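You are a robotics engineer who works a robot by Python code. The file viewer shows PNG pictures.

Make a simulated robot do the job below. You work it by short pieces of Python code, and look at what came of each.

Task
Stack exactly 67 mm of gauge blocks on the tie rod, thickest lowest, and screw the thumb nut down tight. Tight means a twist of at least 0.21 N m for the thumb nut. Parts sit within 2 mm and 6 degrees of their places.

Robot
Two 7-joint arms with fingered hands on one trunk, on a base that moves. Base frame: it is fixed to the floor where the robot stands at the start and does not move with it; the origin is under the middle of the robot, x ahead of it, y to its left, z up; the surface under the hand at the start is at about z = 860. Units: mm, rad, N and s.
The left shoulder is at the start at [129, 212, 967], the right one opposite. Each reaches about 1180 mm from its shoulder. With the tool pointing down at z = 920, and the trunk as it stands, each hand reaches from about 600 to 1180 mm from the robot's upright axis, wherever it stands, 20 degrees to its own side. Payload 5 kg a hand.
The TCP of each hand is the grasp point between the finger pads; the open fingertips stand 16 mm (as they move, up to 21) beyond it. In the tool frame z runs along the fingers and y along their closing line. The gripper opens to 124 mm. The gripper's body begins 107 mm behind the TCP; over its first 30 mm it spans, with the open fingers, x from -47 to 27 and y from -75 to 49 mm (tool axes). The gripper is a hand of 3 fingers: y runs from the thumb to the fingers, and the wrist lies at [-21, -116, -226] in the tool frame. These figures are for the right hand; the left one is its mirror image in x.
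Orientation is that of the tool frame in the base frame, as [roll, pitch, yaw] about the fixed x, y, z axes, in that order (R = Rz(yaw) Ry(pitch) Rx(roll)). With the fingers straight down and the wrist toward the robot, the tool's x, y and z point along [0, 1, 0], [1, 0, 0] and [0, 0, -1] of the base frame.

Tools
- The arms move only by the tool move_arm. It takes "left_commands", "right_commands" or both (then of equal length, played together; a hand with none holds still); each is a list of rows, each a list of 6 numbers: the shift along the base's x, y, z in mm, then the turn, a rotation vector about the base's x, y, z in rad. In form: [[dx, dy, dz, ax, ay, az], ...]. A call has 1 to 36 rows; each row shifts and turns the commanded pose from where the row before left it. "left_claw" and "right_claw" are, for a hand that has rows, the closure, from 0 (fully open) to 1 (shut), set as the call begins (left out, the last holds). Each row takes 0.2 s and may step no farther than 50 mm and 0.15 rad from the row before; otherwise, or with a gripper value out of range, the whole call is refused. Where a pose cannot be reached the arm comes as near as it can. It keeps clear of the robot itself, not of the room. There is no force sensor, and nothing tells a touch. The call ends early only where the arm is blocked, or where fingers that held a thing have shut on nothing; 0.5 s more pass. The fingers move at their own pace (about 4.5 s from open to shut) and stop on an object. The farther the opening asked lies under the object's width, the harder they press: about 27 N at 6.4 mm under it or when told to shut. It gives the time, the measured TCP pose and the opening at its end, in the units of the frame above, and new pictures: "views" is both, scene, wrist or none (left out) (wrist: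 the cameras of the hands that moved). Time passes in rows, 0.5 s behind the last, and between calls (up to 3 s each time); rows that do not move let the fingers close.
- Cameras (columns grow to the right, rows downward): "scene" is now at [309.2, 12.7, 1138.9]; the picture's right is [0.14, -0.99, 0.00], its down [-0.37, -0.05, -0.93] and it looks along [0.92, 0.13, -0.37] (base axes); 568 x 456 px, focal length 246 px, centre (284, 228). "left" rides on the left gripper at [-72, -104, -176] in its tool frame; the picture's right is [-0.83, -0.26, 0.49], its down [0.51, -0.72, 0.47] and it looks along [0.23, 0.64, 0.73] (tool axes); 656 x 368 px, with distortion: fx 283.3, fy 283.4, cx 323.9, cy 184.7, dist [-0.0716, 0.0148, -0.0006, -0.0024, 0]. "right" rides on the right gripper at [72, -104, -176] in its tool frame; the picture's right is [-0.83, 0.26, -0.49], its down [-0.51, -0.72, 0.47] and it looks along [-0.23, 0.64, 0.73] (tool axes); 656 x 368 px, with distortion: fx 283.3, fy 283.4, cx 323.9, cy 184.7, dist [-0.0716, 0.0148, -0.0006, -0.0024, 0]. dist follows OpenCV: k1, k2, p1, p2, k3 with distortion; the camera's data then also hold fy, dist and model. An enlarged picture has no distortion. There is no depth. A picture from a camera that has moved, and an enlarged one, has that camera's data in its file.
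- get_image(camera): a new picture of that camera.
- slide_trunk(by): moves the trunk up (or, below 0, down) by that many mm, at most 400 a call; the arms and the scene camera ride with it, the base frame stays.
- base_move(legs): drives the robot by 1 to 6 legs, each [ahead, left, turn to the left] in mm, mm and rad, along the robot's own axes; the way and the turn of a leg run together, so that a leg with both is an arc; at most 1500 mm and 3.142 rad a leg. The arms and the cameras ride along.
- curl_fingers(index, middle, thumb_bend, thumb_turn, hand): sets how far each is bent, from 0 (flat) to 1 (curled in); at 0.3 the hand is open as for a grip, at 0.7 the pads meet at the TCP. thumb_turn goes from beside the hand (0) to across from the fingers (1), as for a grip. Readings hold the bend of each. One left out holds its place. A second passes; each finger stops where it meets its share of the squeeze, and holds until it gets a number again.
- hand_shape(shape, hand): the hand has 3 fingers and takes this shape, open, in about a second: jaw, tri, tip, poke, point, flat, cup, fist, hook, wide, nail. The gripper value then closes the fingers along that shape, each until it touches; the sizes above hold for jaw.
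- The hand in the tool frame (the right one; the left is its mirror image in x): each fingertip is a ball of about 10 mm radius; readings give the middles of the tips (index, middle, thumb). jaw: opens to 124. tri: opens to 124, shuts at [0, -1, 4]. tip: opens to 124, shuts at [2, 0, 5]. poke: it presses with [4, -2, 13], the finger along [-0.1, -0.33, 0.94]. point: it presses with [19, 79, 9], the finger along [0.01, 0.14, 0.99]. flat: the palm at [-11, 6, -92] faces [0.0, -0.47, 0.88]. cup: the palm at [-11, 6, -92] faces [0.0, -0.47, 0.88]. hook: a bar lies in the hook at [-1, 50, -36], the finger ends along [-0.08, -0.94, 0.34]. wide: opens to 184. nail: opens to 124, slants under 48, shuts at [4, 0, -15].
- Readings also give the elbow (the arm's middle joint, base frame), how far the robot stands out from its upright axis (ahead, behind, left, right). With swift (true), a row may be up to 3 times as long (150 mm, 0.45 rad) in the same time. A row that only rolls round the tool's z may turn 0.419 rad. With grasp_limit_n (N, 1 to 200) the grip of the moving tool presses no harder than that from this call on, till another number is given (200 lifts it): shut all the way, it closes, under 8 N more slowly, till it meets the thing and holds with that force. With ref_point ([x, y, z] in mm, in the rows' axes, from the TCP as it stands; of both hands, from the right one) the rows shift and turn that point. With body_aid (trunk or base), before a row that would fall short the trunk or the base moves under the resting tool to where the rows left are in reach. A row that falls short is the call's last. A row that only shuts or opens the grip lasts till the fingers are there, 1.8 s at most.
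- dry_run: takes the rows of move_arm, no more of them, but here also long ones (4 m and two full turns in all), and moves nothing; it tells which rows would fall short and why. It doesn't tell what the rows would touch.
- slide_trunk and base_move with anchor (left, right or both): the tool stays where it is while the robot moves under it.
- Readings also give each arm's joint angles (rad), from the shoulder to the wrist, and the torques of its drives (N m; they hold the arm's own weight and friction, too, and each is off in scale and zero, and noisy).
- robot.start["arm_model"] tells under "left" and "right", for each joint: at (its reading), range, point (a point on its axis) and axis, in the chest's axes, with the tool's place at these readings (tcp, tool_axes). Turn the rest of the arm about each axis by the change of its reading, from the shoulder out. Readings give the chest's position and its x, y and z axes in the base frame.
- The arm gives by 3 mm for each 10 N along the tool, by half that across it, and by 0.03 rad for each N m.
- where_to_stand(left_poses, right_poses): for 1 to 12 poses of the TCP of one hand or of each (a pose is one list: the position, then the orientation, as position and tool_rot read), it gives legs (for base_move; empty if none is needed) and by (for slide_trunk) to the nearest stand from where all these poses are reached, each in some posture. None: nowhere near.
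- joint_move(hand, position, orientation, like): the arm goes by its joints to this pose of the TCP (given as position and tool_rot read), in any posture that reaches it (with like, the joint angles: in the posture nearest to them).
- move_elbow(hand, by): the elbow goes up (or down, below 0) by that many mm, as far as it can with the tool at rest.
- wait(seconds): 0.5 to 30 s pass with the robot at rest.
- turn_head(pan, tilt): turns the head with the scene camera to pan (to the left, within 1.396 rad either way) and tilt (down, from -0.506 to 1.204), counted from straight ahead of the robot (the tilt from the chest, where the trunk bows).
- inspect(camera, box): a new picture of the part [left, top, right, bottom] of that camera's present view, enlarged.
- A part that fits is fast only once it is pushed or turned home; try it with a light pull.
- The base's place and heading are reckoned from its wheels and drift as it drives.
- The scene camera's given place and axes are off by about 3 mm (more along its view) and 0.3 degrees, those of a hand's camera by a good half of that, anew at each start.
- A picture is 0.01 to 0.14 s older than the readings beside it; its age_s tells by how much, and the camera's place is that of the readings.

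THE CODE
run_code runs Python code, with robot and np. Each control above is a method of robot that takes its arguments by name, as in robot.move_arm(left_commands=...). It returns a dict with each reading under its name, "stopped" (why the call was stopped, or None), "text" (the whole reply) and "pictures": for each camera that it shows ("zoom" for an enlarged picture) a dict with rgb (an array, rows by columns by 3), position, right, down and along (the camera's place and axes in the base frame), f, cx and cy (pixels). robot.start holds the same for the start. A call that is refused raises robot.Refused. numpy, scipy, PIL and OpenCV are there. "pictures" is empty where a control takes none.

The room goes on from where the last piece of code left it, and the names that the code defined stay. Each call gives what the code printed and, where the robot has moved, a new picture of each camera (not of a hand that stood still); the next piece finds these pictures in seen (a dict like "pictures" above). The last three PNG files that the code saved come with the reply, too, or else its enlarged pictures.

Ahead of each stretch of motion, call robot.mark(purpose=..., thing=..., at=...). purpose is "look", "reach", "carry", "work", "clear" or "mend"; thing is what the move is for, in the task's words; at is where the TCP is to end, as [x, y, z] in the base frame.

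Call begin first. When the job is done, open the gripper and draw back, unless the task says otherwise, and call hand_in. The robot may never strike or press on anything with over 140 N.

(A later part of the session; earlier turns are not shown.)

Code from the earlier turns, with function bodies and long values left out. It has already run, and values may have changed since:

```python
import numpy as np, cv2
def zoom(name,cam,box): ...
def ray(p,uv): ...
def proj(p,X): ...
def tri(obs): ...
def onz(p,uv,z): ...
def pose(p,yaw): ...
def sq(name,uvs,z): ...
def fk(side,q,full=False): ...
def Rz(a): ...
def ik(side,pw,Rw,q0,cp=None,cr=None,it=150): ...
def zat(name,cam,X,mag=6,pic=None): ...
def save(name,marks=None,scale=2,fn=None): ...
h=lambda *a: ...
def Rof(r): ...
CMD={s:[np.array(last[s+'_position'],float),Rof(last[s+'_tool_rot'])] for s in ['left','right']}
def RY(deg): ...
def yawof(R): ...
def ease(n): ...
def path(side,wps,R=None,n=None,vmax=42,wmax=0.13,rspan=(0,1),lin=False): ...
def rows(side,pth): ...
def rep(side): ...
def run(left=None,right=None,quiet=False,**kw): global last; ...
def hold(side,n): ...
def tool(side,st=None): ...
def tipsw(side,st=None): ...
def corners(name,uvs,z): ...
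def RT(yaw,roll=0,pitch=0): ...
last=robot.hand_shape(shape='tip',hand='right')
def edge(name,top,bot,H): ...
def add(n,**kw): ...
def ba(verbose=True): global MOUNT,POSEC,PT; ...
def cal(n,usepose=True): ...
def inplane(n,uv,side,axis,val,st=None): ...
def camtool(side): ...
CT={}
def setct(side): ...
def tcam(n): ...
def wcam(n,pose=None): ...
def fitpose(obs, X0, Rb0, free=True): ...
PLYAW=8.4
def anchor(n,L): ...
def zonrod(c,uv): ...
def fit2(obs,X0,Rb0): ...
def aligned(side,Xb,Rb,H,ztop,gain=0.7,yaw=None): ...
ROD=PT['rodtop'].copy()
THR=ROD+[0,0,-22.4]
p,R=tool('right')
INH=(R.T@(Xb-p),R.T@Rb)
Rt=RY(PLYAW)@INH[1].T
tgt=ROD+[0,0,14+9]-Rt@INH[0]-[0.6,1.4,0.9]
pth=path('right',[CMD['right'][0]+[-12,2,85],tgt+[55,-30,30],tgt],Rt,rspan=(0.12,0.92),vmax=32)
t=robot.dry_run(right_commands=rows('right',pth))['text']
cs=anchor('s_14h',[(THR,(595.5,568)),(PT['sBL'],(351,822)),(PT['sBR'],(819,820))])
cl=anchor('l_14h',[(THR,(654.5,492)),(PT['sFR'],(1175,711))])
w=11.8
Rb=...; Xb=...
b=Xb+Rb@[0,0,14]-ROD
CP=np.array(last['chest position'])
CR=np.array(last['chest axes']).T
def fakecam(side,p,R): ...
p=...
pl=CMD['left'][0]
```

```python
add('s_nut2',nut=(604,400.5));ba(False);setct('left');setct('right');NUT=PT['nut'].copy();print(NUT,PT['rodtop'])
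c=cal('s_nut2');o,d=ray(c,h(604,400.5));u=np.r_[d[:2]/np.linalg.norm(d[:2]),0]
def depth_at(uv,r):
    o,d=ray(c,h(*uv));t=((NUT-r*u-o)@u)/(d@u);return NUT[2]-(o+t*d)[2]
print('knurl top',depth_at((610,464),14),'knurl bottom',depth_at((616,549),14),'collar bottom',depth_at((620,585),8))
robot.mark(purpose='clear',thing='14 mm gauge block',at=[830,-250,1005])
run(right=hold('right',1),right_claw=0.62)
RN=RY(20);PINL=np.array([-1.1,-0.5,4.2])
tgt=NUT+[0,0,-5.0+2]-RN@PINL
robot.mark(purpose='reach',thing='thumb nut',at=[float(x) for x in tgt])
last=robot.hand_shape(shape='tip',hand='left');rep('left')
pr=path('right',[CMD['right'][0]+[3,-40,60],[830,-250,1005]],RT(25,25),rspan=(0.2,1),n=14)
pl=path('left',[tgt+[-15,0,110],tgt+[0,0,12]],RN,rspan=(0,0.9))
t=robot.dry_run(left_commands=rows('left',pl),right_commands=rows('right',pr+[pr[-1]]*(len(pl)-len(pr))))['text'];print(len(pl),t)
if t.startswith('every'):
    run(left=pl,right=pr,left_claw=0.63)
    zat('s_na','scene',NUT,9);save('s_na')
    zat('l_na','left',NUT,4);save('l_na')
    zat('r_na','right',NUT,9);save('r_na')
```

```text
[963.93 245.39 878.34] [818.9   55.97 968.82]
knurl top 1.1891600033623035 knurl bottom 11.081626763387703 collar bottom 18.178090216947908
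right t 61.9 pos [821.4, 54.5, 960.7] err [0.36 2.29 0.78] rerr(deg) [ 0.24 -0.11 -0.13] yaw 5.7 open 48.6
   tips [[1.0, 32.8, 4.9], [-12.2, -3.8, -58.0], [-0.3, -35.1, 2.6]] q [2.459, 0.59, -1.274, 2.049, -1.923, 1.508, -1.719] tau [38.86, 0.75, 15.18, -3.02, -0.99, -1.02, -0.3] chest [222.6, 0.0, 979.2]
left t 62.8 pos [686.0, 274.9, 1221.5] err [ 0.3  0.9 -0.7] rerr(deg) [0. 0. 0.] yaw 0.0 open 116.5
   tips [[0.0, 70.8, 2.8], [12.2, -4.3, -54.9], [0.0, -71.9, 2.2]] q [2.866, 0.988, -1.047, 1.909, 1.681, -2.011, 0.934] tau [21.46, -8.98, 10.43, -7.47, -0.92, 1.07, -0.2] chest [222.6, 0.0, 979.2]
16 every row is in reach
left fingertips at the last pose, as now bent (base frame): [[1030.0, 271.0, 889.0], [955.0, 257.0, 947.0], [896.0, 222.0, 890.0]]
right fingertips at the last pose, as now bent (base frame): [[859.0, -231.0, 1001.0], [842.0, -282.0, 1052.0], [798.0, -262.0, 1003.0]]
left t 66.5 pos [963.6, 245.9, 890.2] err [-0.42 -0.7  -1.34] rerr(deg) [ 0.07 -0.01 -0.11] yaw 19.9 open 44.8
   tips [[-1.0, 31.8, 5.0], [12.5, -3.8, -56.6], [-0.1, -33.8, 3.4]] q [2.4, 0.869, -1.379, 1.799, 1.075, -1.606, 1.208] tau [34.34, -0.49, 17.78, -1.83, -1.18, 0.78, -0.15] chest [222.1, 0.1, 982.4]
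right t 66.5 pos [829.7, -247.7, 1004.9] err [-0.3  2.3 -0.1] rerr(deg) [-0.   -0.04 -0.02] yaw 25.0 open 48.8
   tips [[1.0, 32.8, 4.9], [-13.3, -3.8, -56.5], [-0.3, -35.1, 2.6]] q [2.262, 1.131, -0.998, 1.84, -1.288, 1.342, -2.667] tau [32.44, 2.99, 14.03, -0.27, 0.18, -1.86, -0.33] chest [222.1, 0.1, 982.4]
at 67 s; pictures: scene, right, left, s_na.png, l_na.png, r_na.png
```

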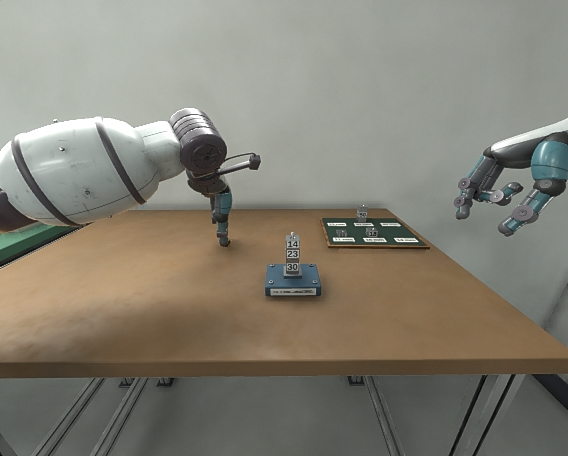

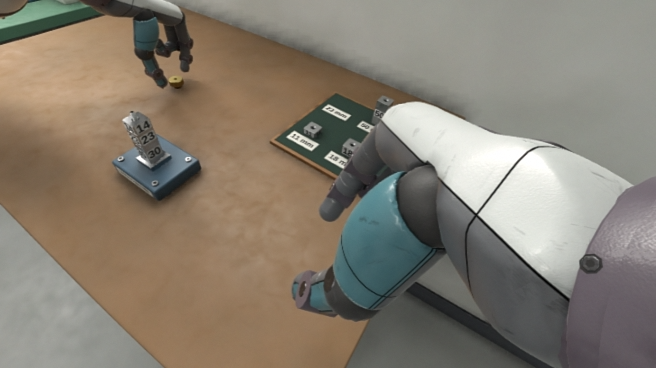

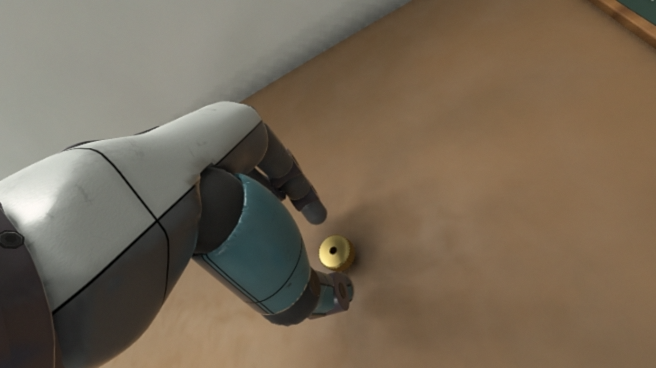

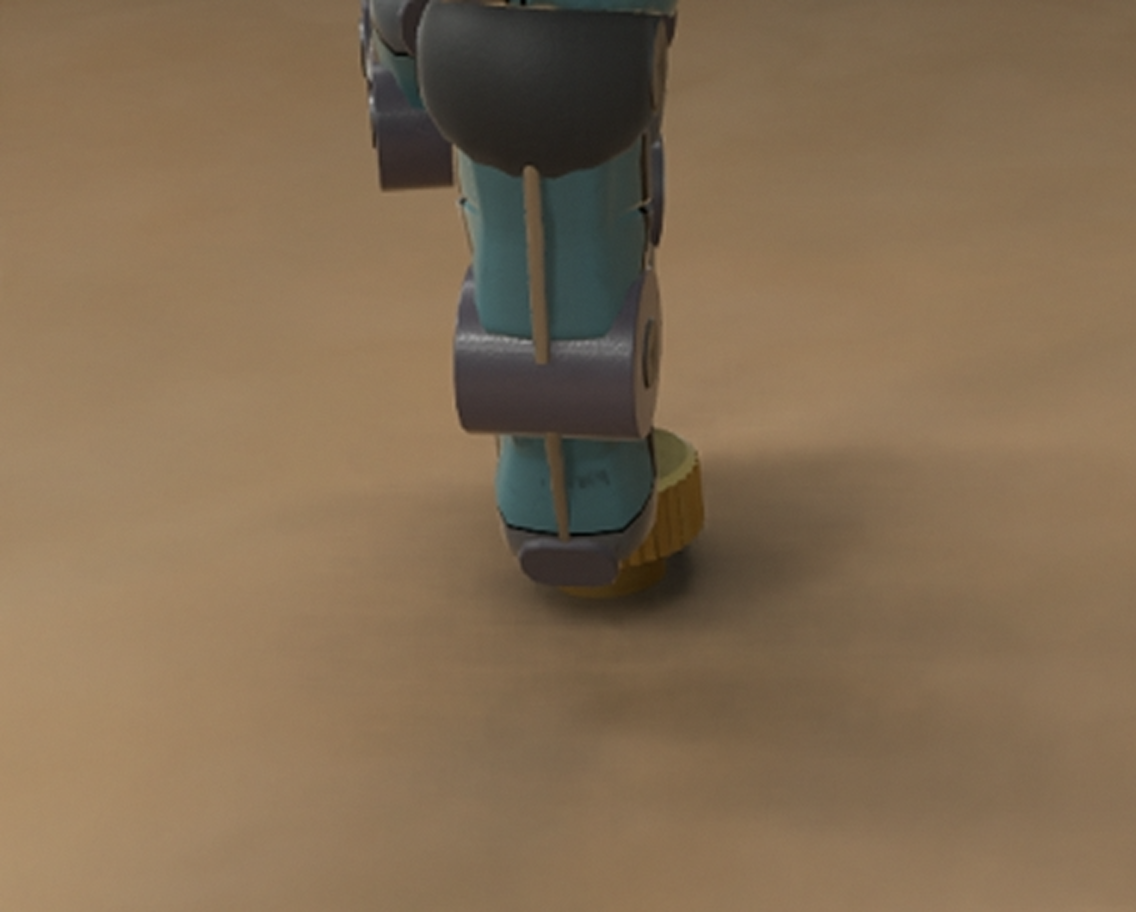

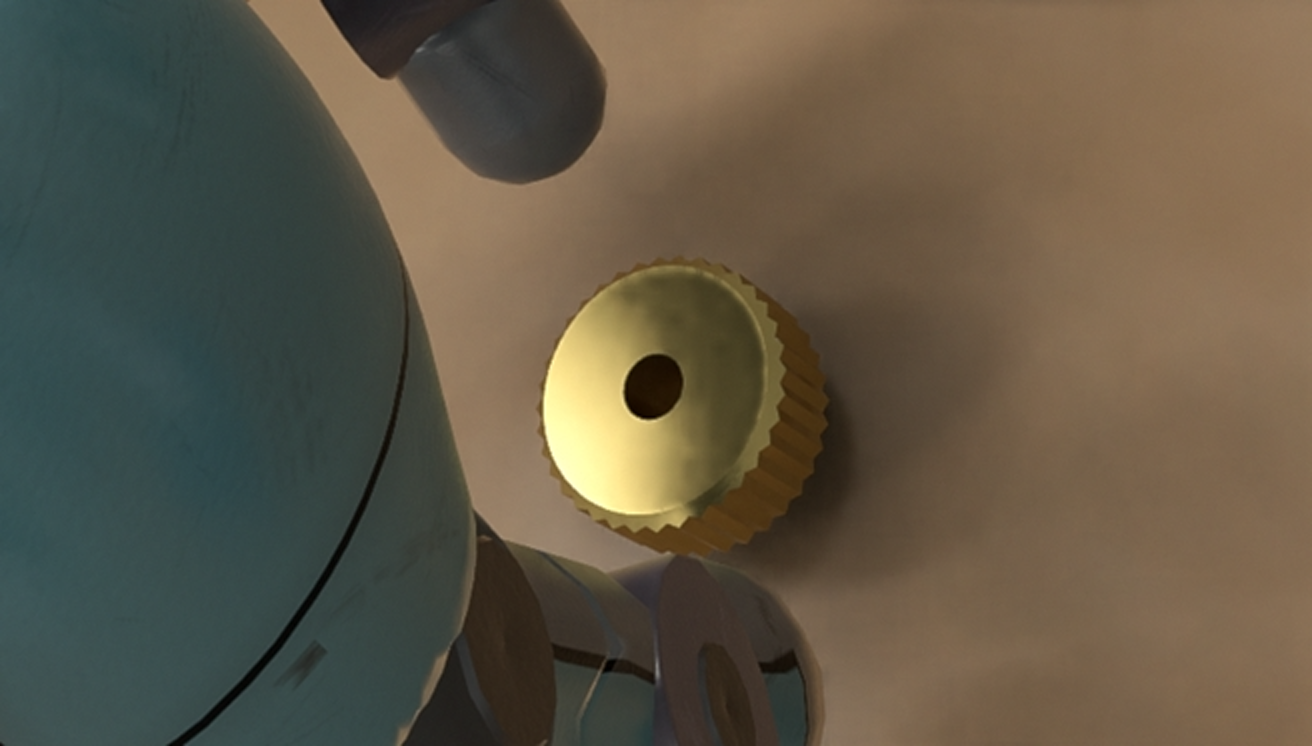

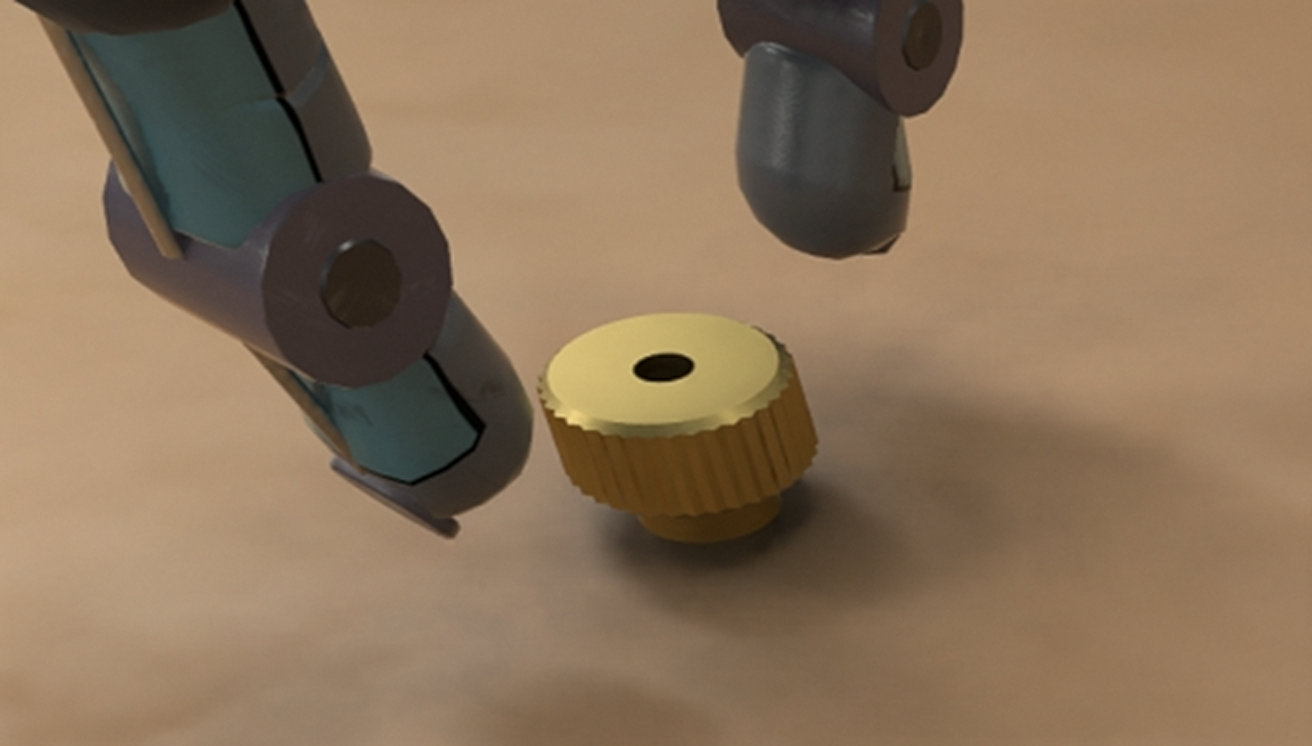

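```python
cw=wcam('l_na');cr=cal('r_na')
print('tip pred',proj(cw,tipsw('left')[0])*2)
X,e=tri([(cw,h(653.5,386.5)),(cr,h(663.5,367))]);print(X,e)
I,e=tri([(cw,h(521,98)),(cr,h(823,171))]);print(I,e,(I-X)@RN)
cs=anchor('s_na',[(X+[0,0,-18],(607,575))]);cr=anchor('r_na',[(X,(663.5,367))])
T,e=tri([(cs,h(577,502)),(cr,h(428,412))]);print(T,e,(T-X)@RN)
X2=onz(cw,h(653.5,386.5),NUT[2]);print(X2,(tipsw('left')-X2)@RN)
zat('s_st','scene',ROD+[0,0,-35],6.5);save('s_st')
zat('r_st','right',ROD+[0,0,-38],5);save('r_st')
```

```text
tip pred [530.08 108.31]
[963.12 242.92 880.66] [0.09 0.09]
[992.97 253.89 890.16] [0.43 0.43] [ 0.1 31.8 -9.5]
s_na anchor shift px [-13.69  15.26]
r_na anchor shift px [-0.45  0.46]
[932.31 233.39 889.69] [0.67 0.67] [  1.58 -32.22  -9.03]
[964.1  244.16 878.34] [[  0.75  31.92  -6.87]
 [ 14.26  -3.69 -68.47]
 [  1.78 -33.68  -8.44]]
at 67 s; pictures: s_st.png, r_st.png
```

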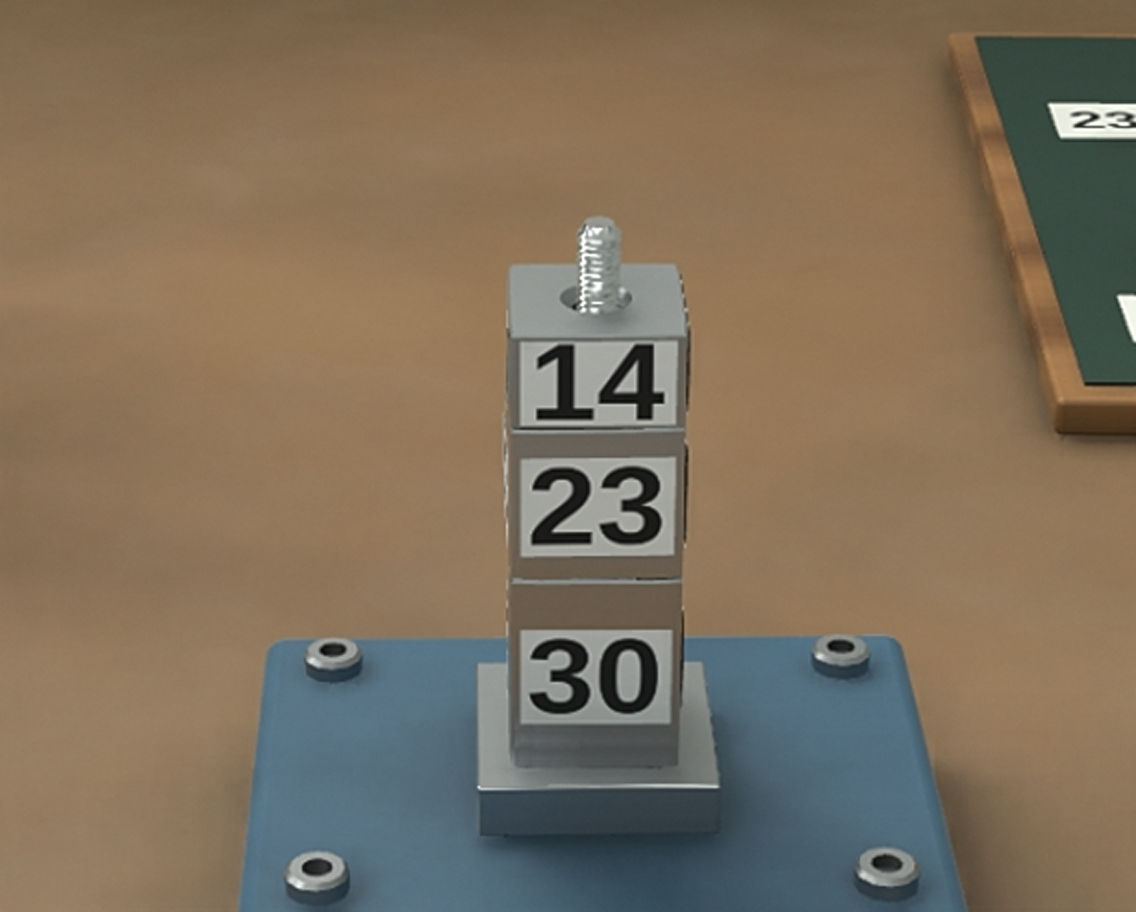

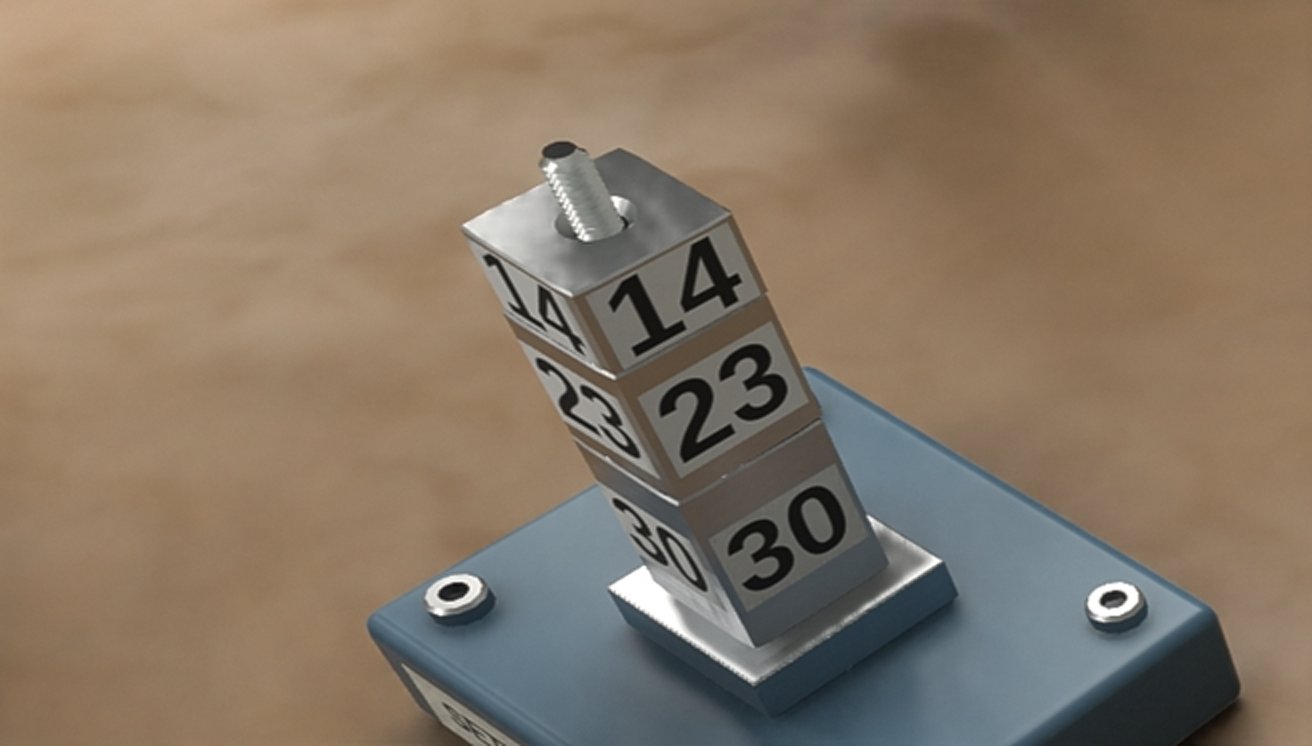

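```python
add('s_st',rodtop=(600,222),sFL=(317,866),sFR=(886,863),sBL=(333,650),sBR=(841,646));add('r_st',rodtop=(559.5,150),sFL=(456,591),sBR=(1114,599));add('l_na',nut=(653.5,386.5));add('r_na',nut=(663.5,367))
run(left=path('left',[CMD['left'][0]+RN@[-0.6,0.3,13.4]],n=3),left_claw=0.72)
zat('s_nb','scene',NUT,9);save('s_nb')
zat('l_nb','left',NUT,4);save('l_nb')
zat('r_nb','right',NUT,9);save('r_nb')
```

```text
left t 67.6 pos [965.3, 245.3, 878.6] err [ 0.79 -0.84  0.46] rerr(deg) [ 0.04  0.05 -0.22] yaw 19.8 open 35.5
   tips [[-2.0, 22.9, 3.1], [11.2, -3.4, -57.4], [-1.3, -26.1, 3.4]] q [2.381, 0.873, -1.382, 1.808, 1.061, -1.595, 1.216] tau [35.07, -0.3, 17.99, -1.78, -1.16, 0.62, -0.15] chest [222.1, 0.2, 982.4]
at 68 s; pictures: scene, left, s_nb.png, l_nb.png, r_nb.png
```

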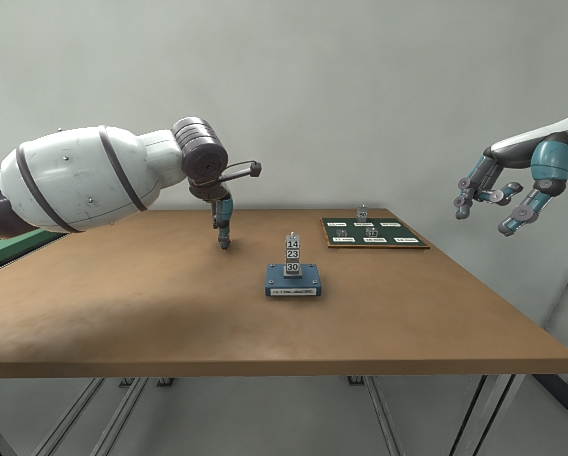

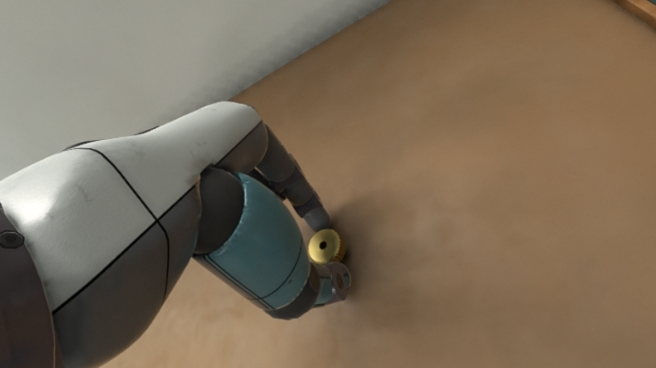

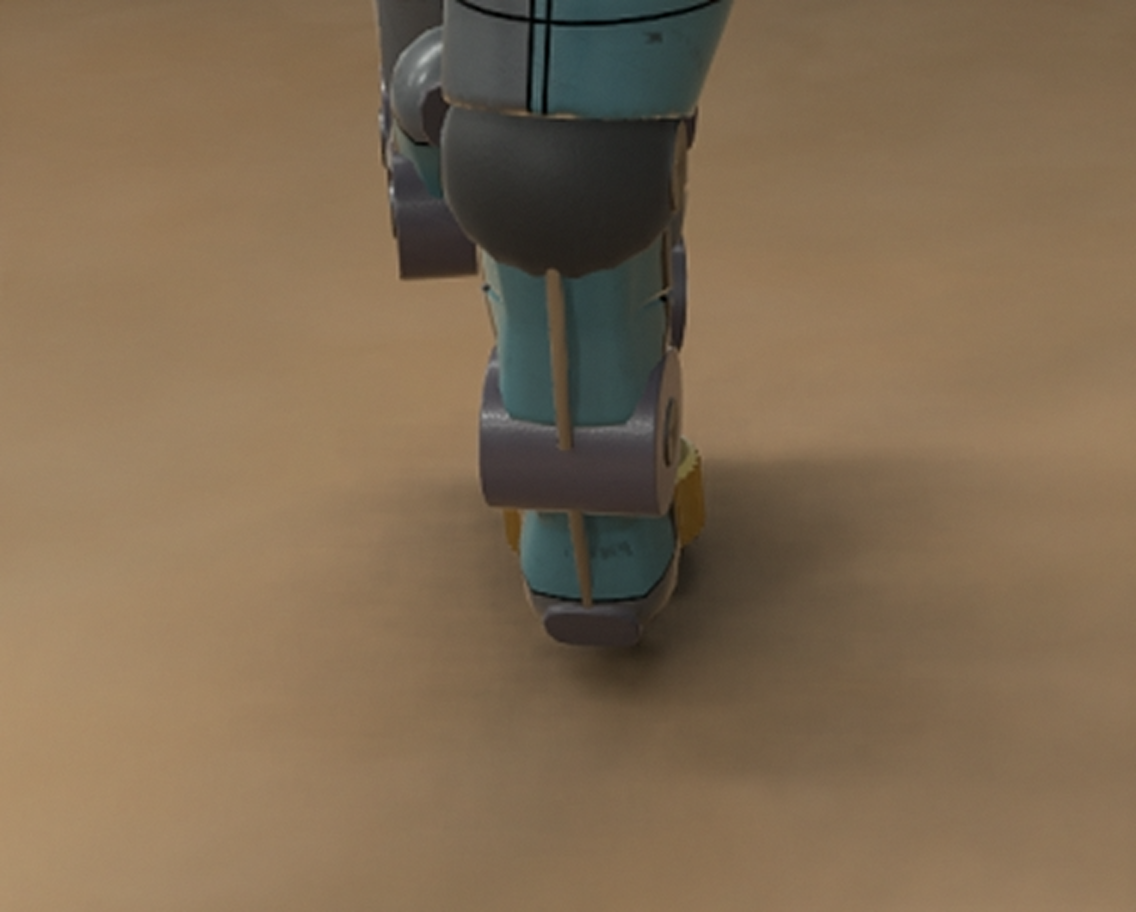

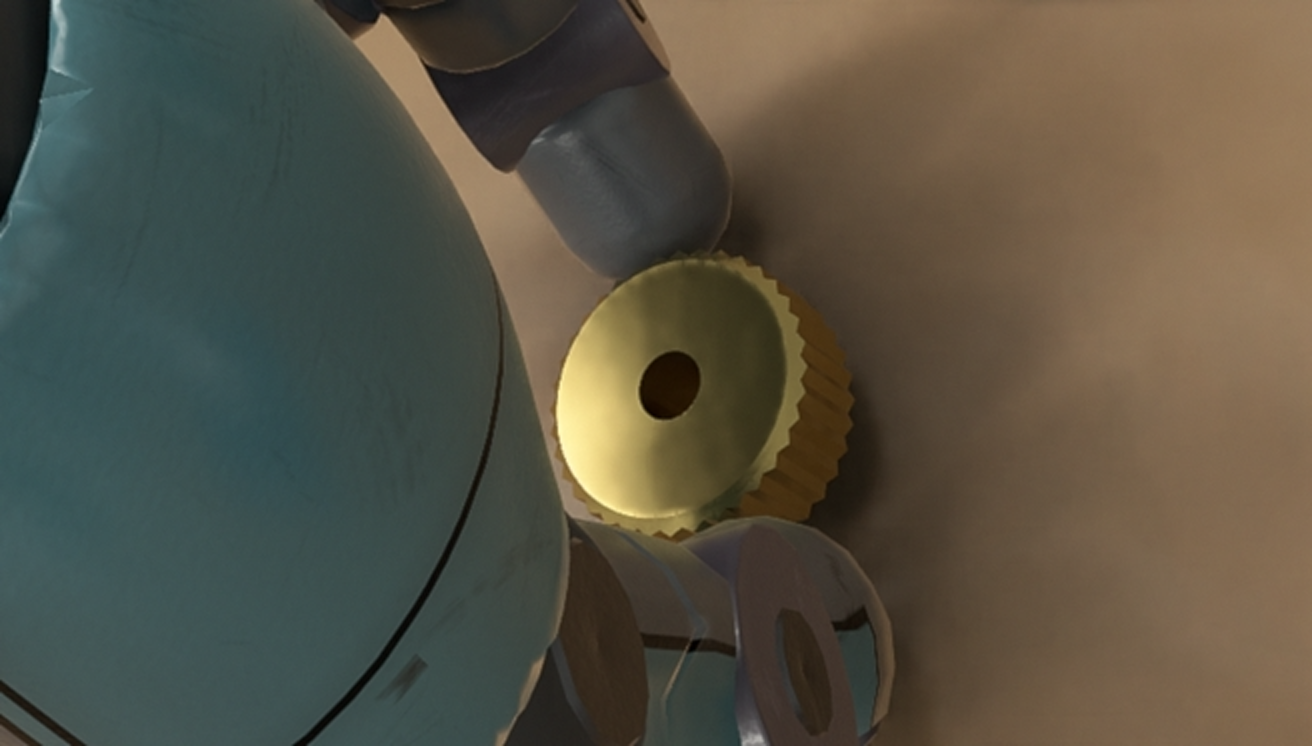

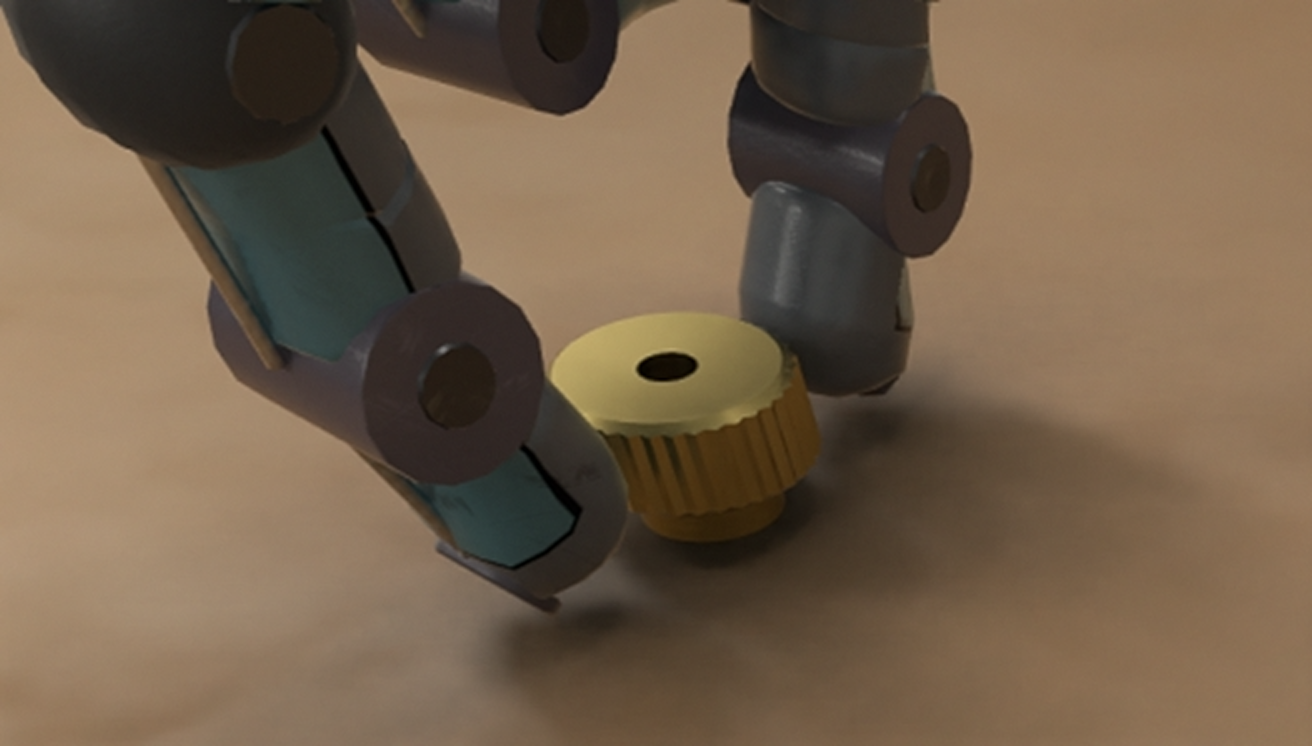

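```python
cw=wcam('l_nb');cr=cal('r_nb')
X,e=tri([(cw,h(670,385.5)),(cr,h(667.5,366.5))]);print(X,e)
I,e=tri([(cw,h(646,196)),(cr,h(826,309))]);dI=(I-X)@RN;print(e,dI)
cs=anchor('s_nb',[(X+[0,0,-8],(604.5,523))]);cr=anchor('r_nb',[(X,(667.5,366.5))])
T,e=tri([(cs,h(600,565)),(cr,h(523,498))]);dT=(T-X)@RN;print(e,dT)
if abs(dI[0]+dT[0])/2<1.3:
    run(left=hold('left',2),left_claw=1.0,grasp_limit_n=6)
    zat('l_nc','left',NUT,4);save('l_nc')
    zat('r_nc','right',NUT,9);save('r_nc')
```

```text
[965.55 245.81 878.96] [0.83 0.83]
[0.37 0.37] [-2.74 22.77  2.94]
s_nb anchor shift px [ 1.48 23.72]
r_nb anchor shift px [-6.97  2.9 ]
[0.48 0.48] [ -0.29 -26.21   2.93]
at 68 s; pictures: none, as the robot has not moved
```

```python
run(left=path('left',[CMD['left'][0]+RN@[1.2,0.9,1.3]],n=1),quiet=True)
run(left=hold('left',2),left_claw=1.0,grasp_limit_n=6)
zat('l_nc','left',NUT,4);save('l_nc')
zat('r_nc','right',NUT,9);save('r_nc')
zat('s_nc','scene',NUT,9);save('s_nc',scale=1)
```

```text
left t 69.6 pos [965.4, 247.2, 877.9] err [ 0.45 -0.37  1.06] rerr(deg) [ 0.04  0.05 -0.22] yaw 19.8 open 23.8
   tips [[-2.3, 21.8, 5.0], [12.9, -5.0, -64.6], [-0.4, -23.5, 4.6]] q [2.379, 0.874, -1.381, 1.806, 1.059, -1.592, 1.213] tau [34.85, 0.2, 18.39, -1.68, -1.17, 0.74, -0.18] chest [222.2, 0.2, 982.4]
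at 70 s; pictures: scene, left, l_nc.png, r_nc.png, s_nc.png
```

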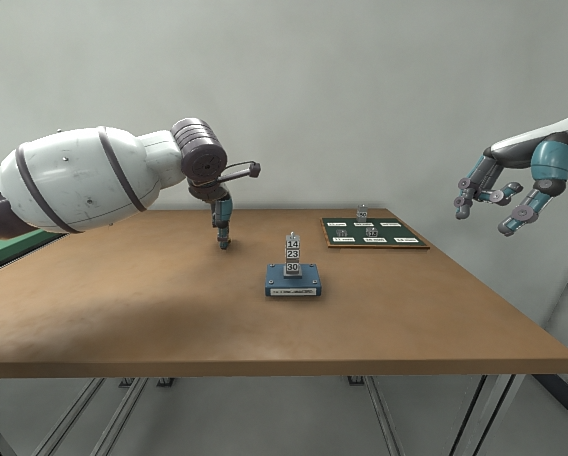

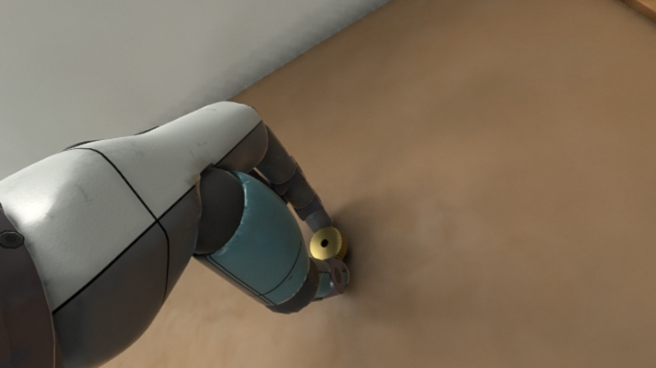

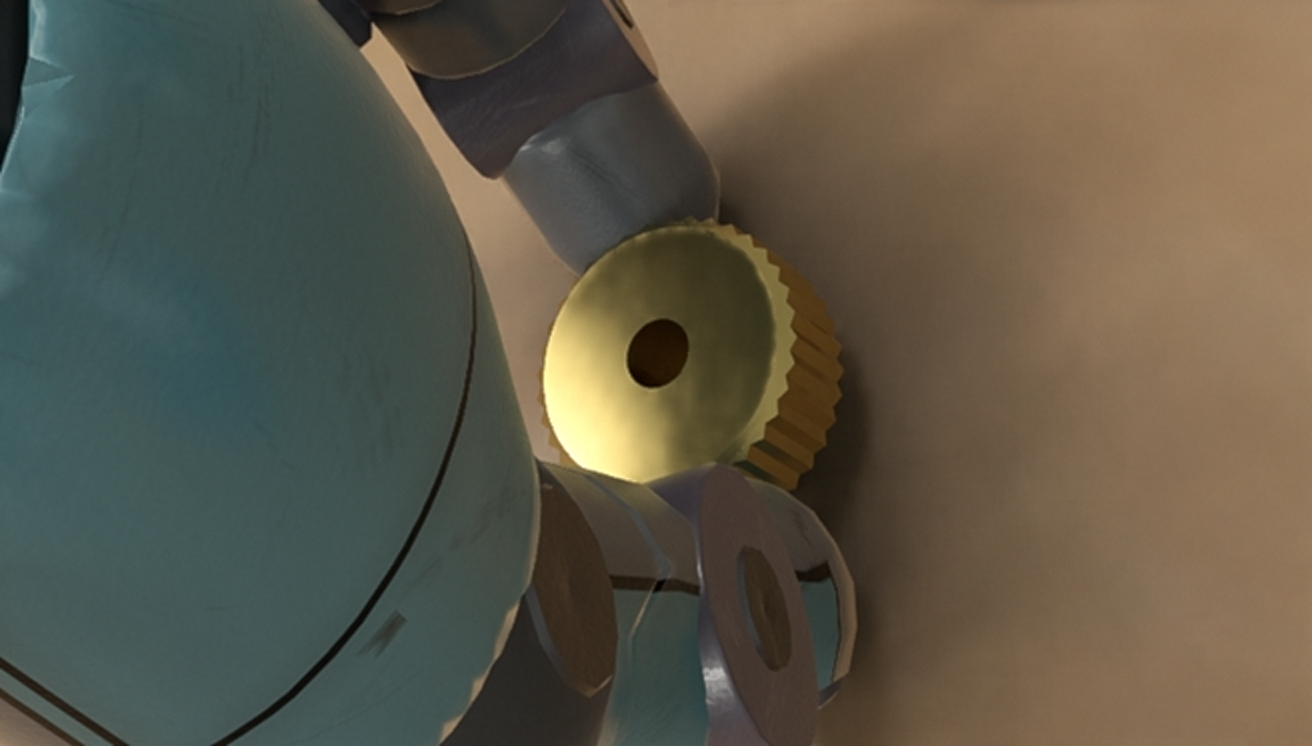

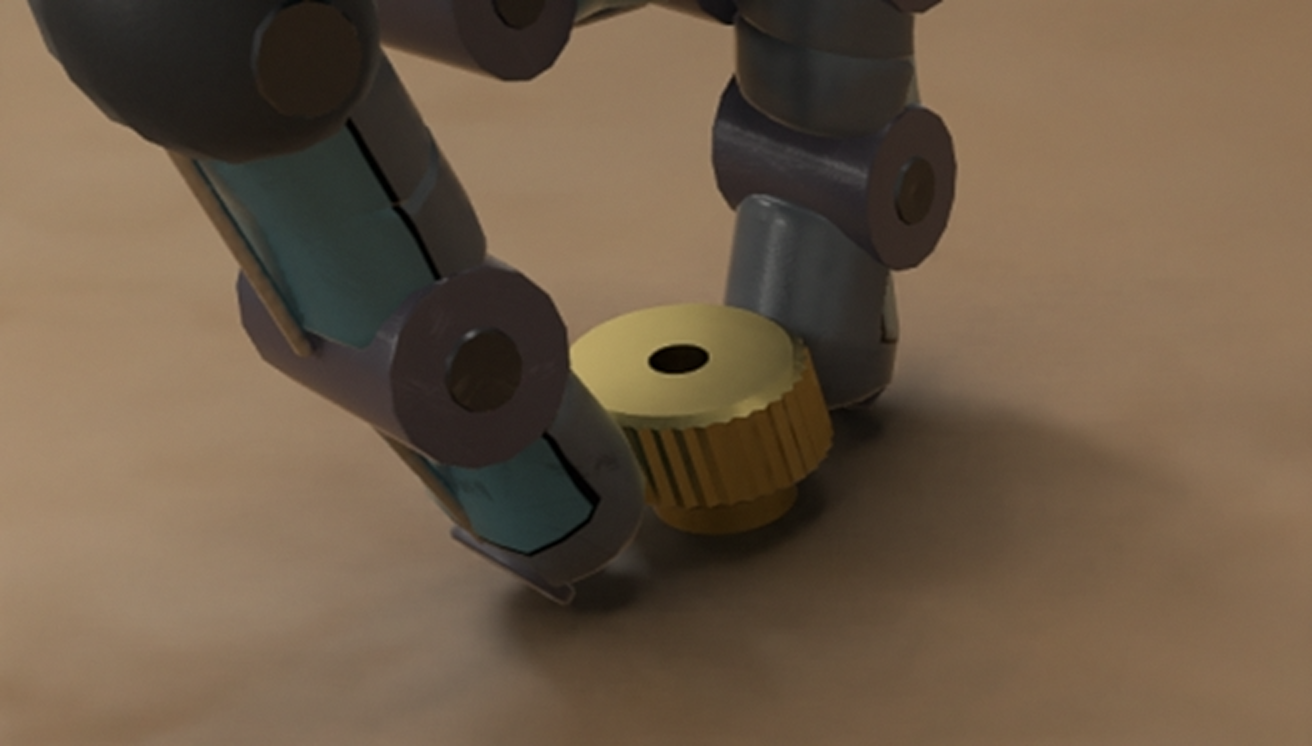

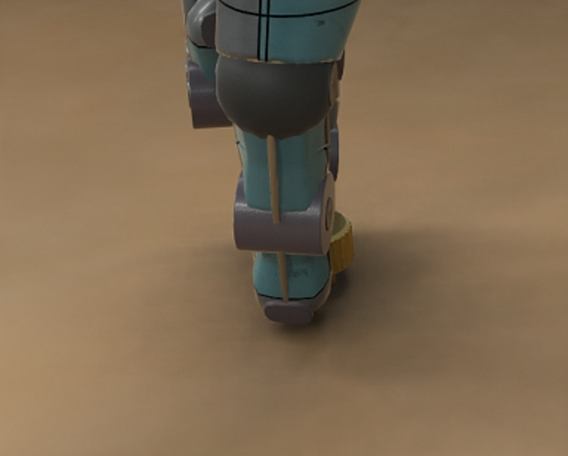

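```python
robot.mark(purpose='carry',thing='thumb nut',at=[819,56,984])
run(left=path('left',[CMD['left'][0]+[0,0,16]],n=3))
zat('l_nd','left',NUT+[0,0,16],4);save('l_nd')
zat('r_nd','right',NUT+[0,0,16],9);save('r_nd')
zat('s_nd','scene',NUT+[0,0,16],9);save('s_nd',scale=1)
```

```text
left t 70.7 pos [965.0, 245.8, 892.2] err [ 0.05 -1.77 -0.64] rerr(deg) [ 0.04  0.05 -0.22] yaw 19.8 open 23.8
   tips [[-2.3, 21.8, 5.0], [13.0, -4.3, -71.5], [-0.4, -23.5, 4.6]] q [2.393, 0.867, -1.367, 1.796, 1.073, -1.611, 1.203] tau [35.73, -0.09, 18.25, -1.48, -1.25, 0.66, -0.14] chest [222.3, 0.2, 982.4]
at 71 s; pictures: scene, left, l_nd.png, r_nd.png, s_nd.png
```

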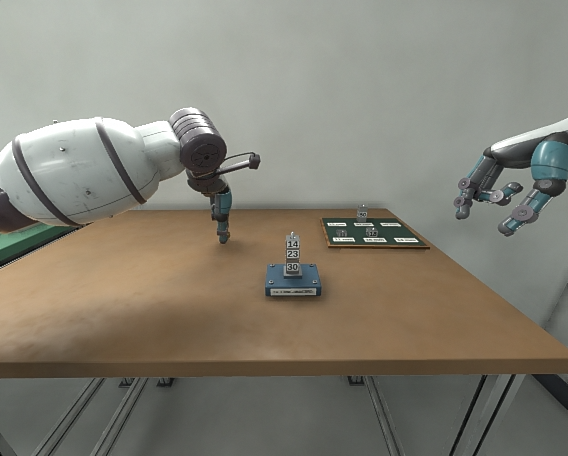

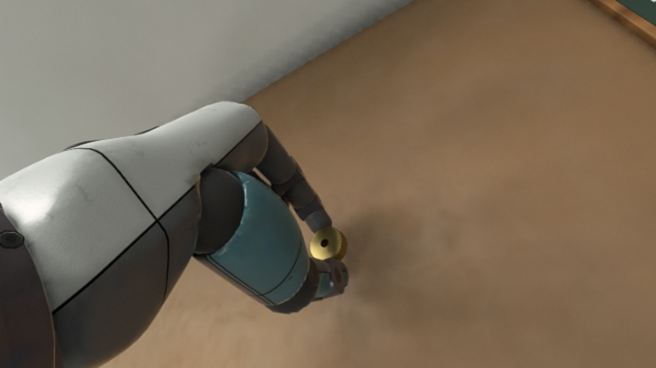

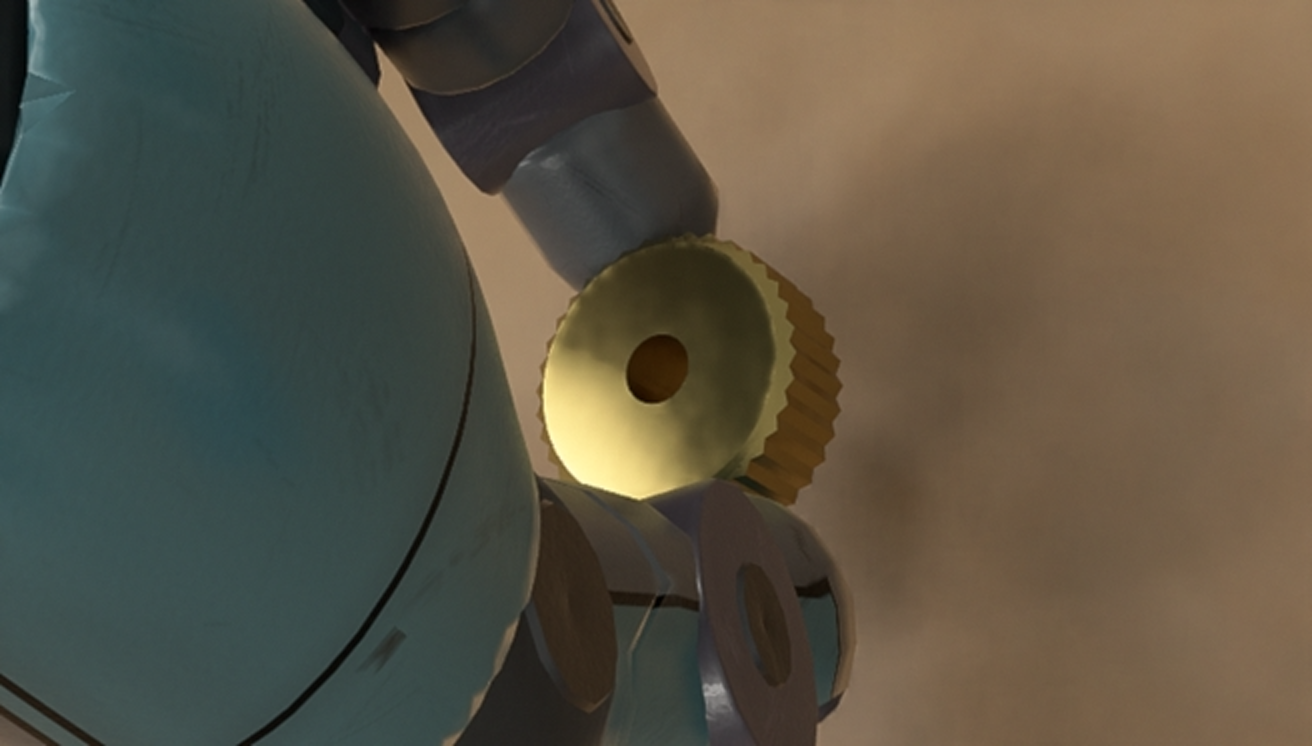

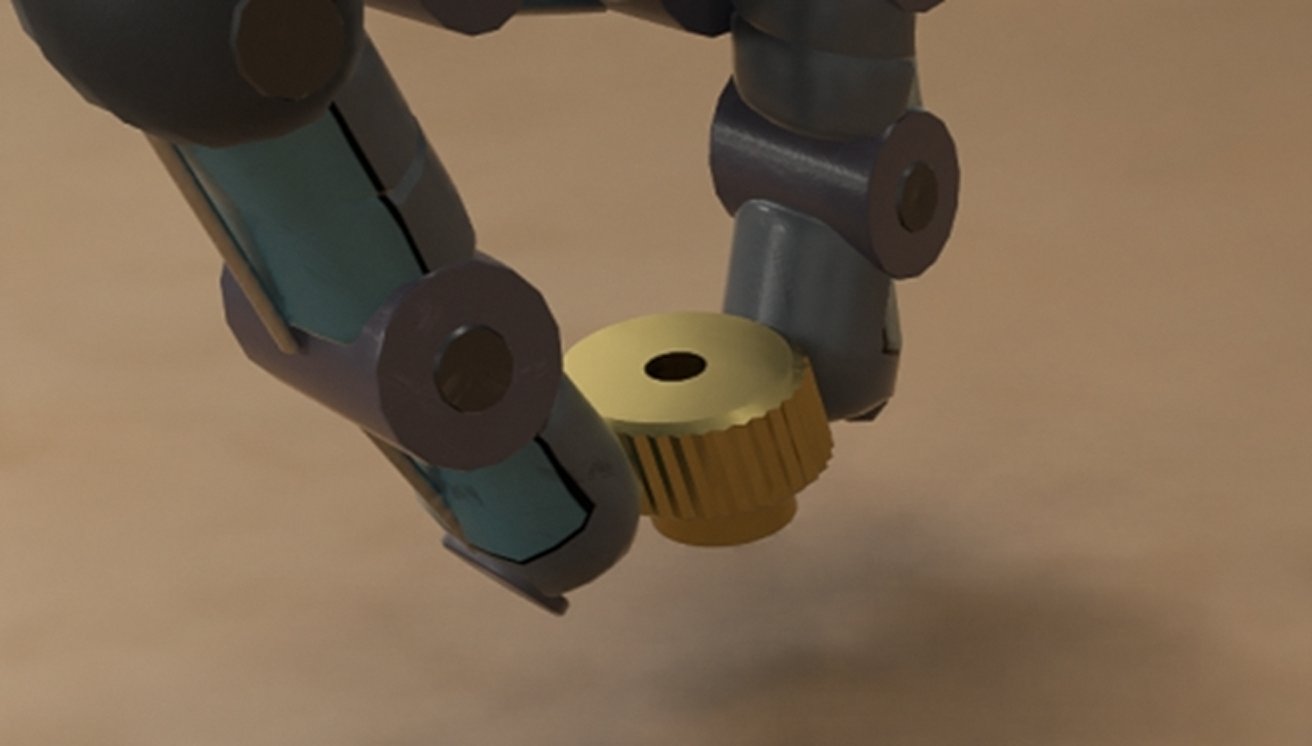

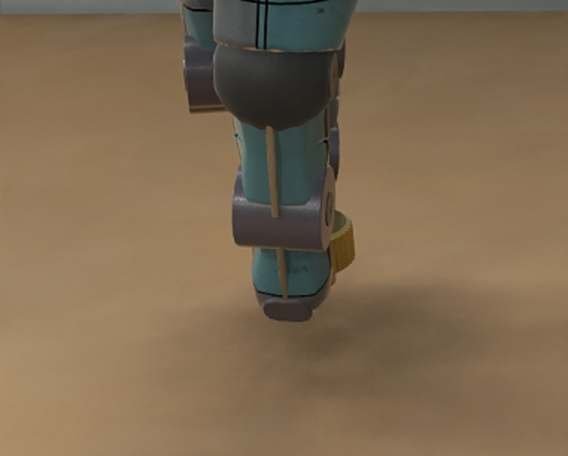

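```python
ba(False);setct('left');setct('right');ROD=PT['rodtop'].copy();print(ROD,PT['nut'],MOUNT)
cw=wcam('l_nd');cr=cal('r_nd')
X,e=tri([(cw,h(657.5,369)),(cr,h(675,366))]);p,R=tool('left');NIH=R.T@(X-p);print(X,e,NIH)
print([inplane('l_nd',h(657.5,369),'left',2,z) for z in(-1,0,1)], [onz(tcam('l_nd'),h(657.5,369),z) for z in (-1,0,1)])
NIH=onz(tcam('l_nd'),h(657.5,369),-0.5)
Rt=RY(45);tgt=ROD+[0,0,18+7]-Rt@NIH-[0.2,-0.7,0]
pth=path('left',[CMD['left'][0]+[-8,-10,100],tgt+[20,25,30],tgt],Rt,rspan=(0.1,0.92),vmax=32)
t=robot.dry_run(left_commands=rows('left',pth))['text'];print(len(pth),t)
if t.startswith('every'):
    run(left=pth)
    zat('s_nh','scene',ROD+[0,0,3],9);save('s_nh')
    zat('r_nh','right',ROD+[0,0,5],7);save('r_nh')
    zat('l_nh','left',ROD+[0,0,12],4);save('l_nh')
```

```text
[818.73  55.88 969.74] [963.28 244.92 879.36] {'s': array([-1.53, -1.  ,  3.93, -1.65, -5.1 ,  2.27]), 'r': array([ 0.53,  0.35, -2.32,  0.86,  1.83, -3.63]), 'l': array([-0.11, -0.67,  1.48,  0.64,  1.53,  3.83])}
[964.9  242.11 897.07] [0.65 0.65] [-3.44 -1.34 -4.88]
[array([-0.51,  0.28, -1.  ]), array([-0.1 ,  0.87,  0.  ]), array([0.3 , 1.46, 1.  ])] [array([-2.17,  1.56, -1.  ]), array([-1.77,  2.15,  0.  ]), array([-1.36,  2.75,  1.  ])]
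16 every row is in reach
left fingertips at the last pose, as now bent (base frame): [[832.0, 70.0, 989.0], [803.0, 63.0, 1065.0], [799.0, 40.0, 990.0]]
left t 74.4 pos [816.5, 55.5, 995.1] err [ 0.67 -1.16  0.86] rerr(deg) [-0.11  0.11 -0.01] yaw 45.0 open 23.8
   tips [[-2.3, 21.8, 5.0], [13.0, -4.3, -71.5], [-0.4, -23.5, 4.6]] q [2.782, 0.522, -1.56, 1.918, 1.482, -2.009, 2.053] tau [32.61, 0.56, 15.99, -6.62, -1.08, -0.35, -0.14] chest [223.3, -1.0, 980.1]
at 74 s; pictures: scene, left, s_nh.png, r_nh.png, l_nh.png
```

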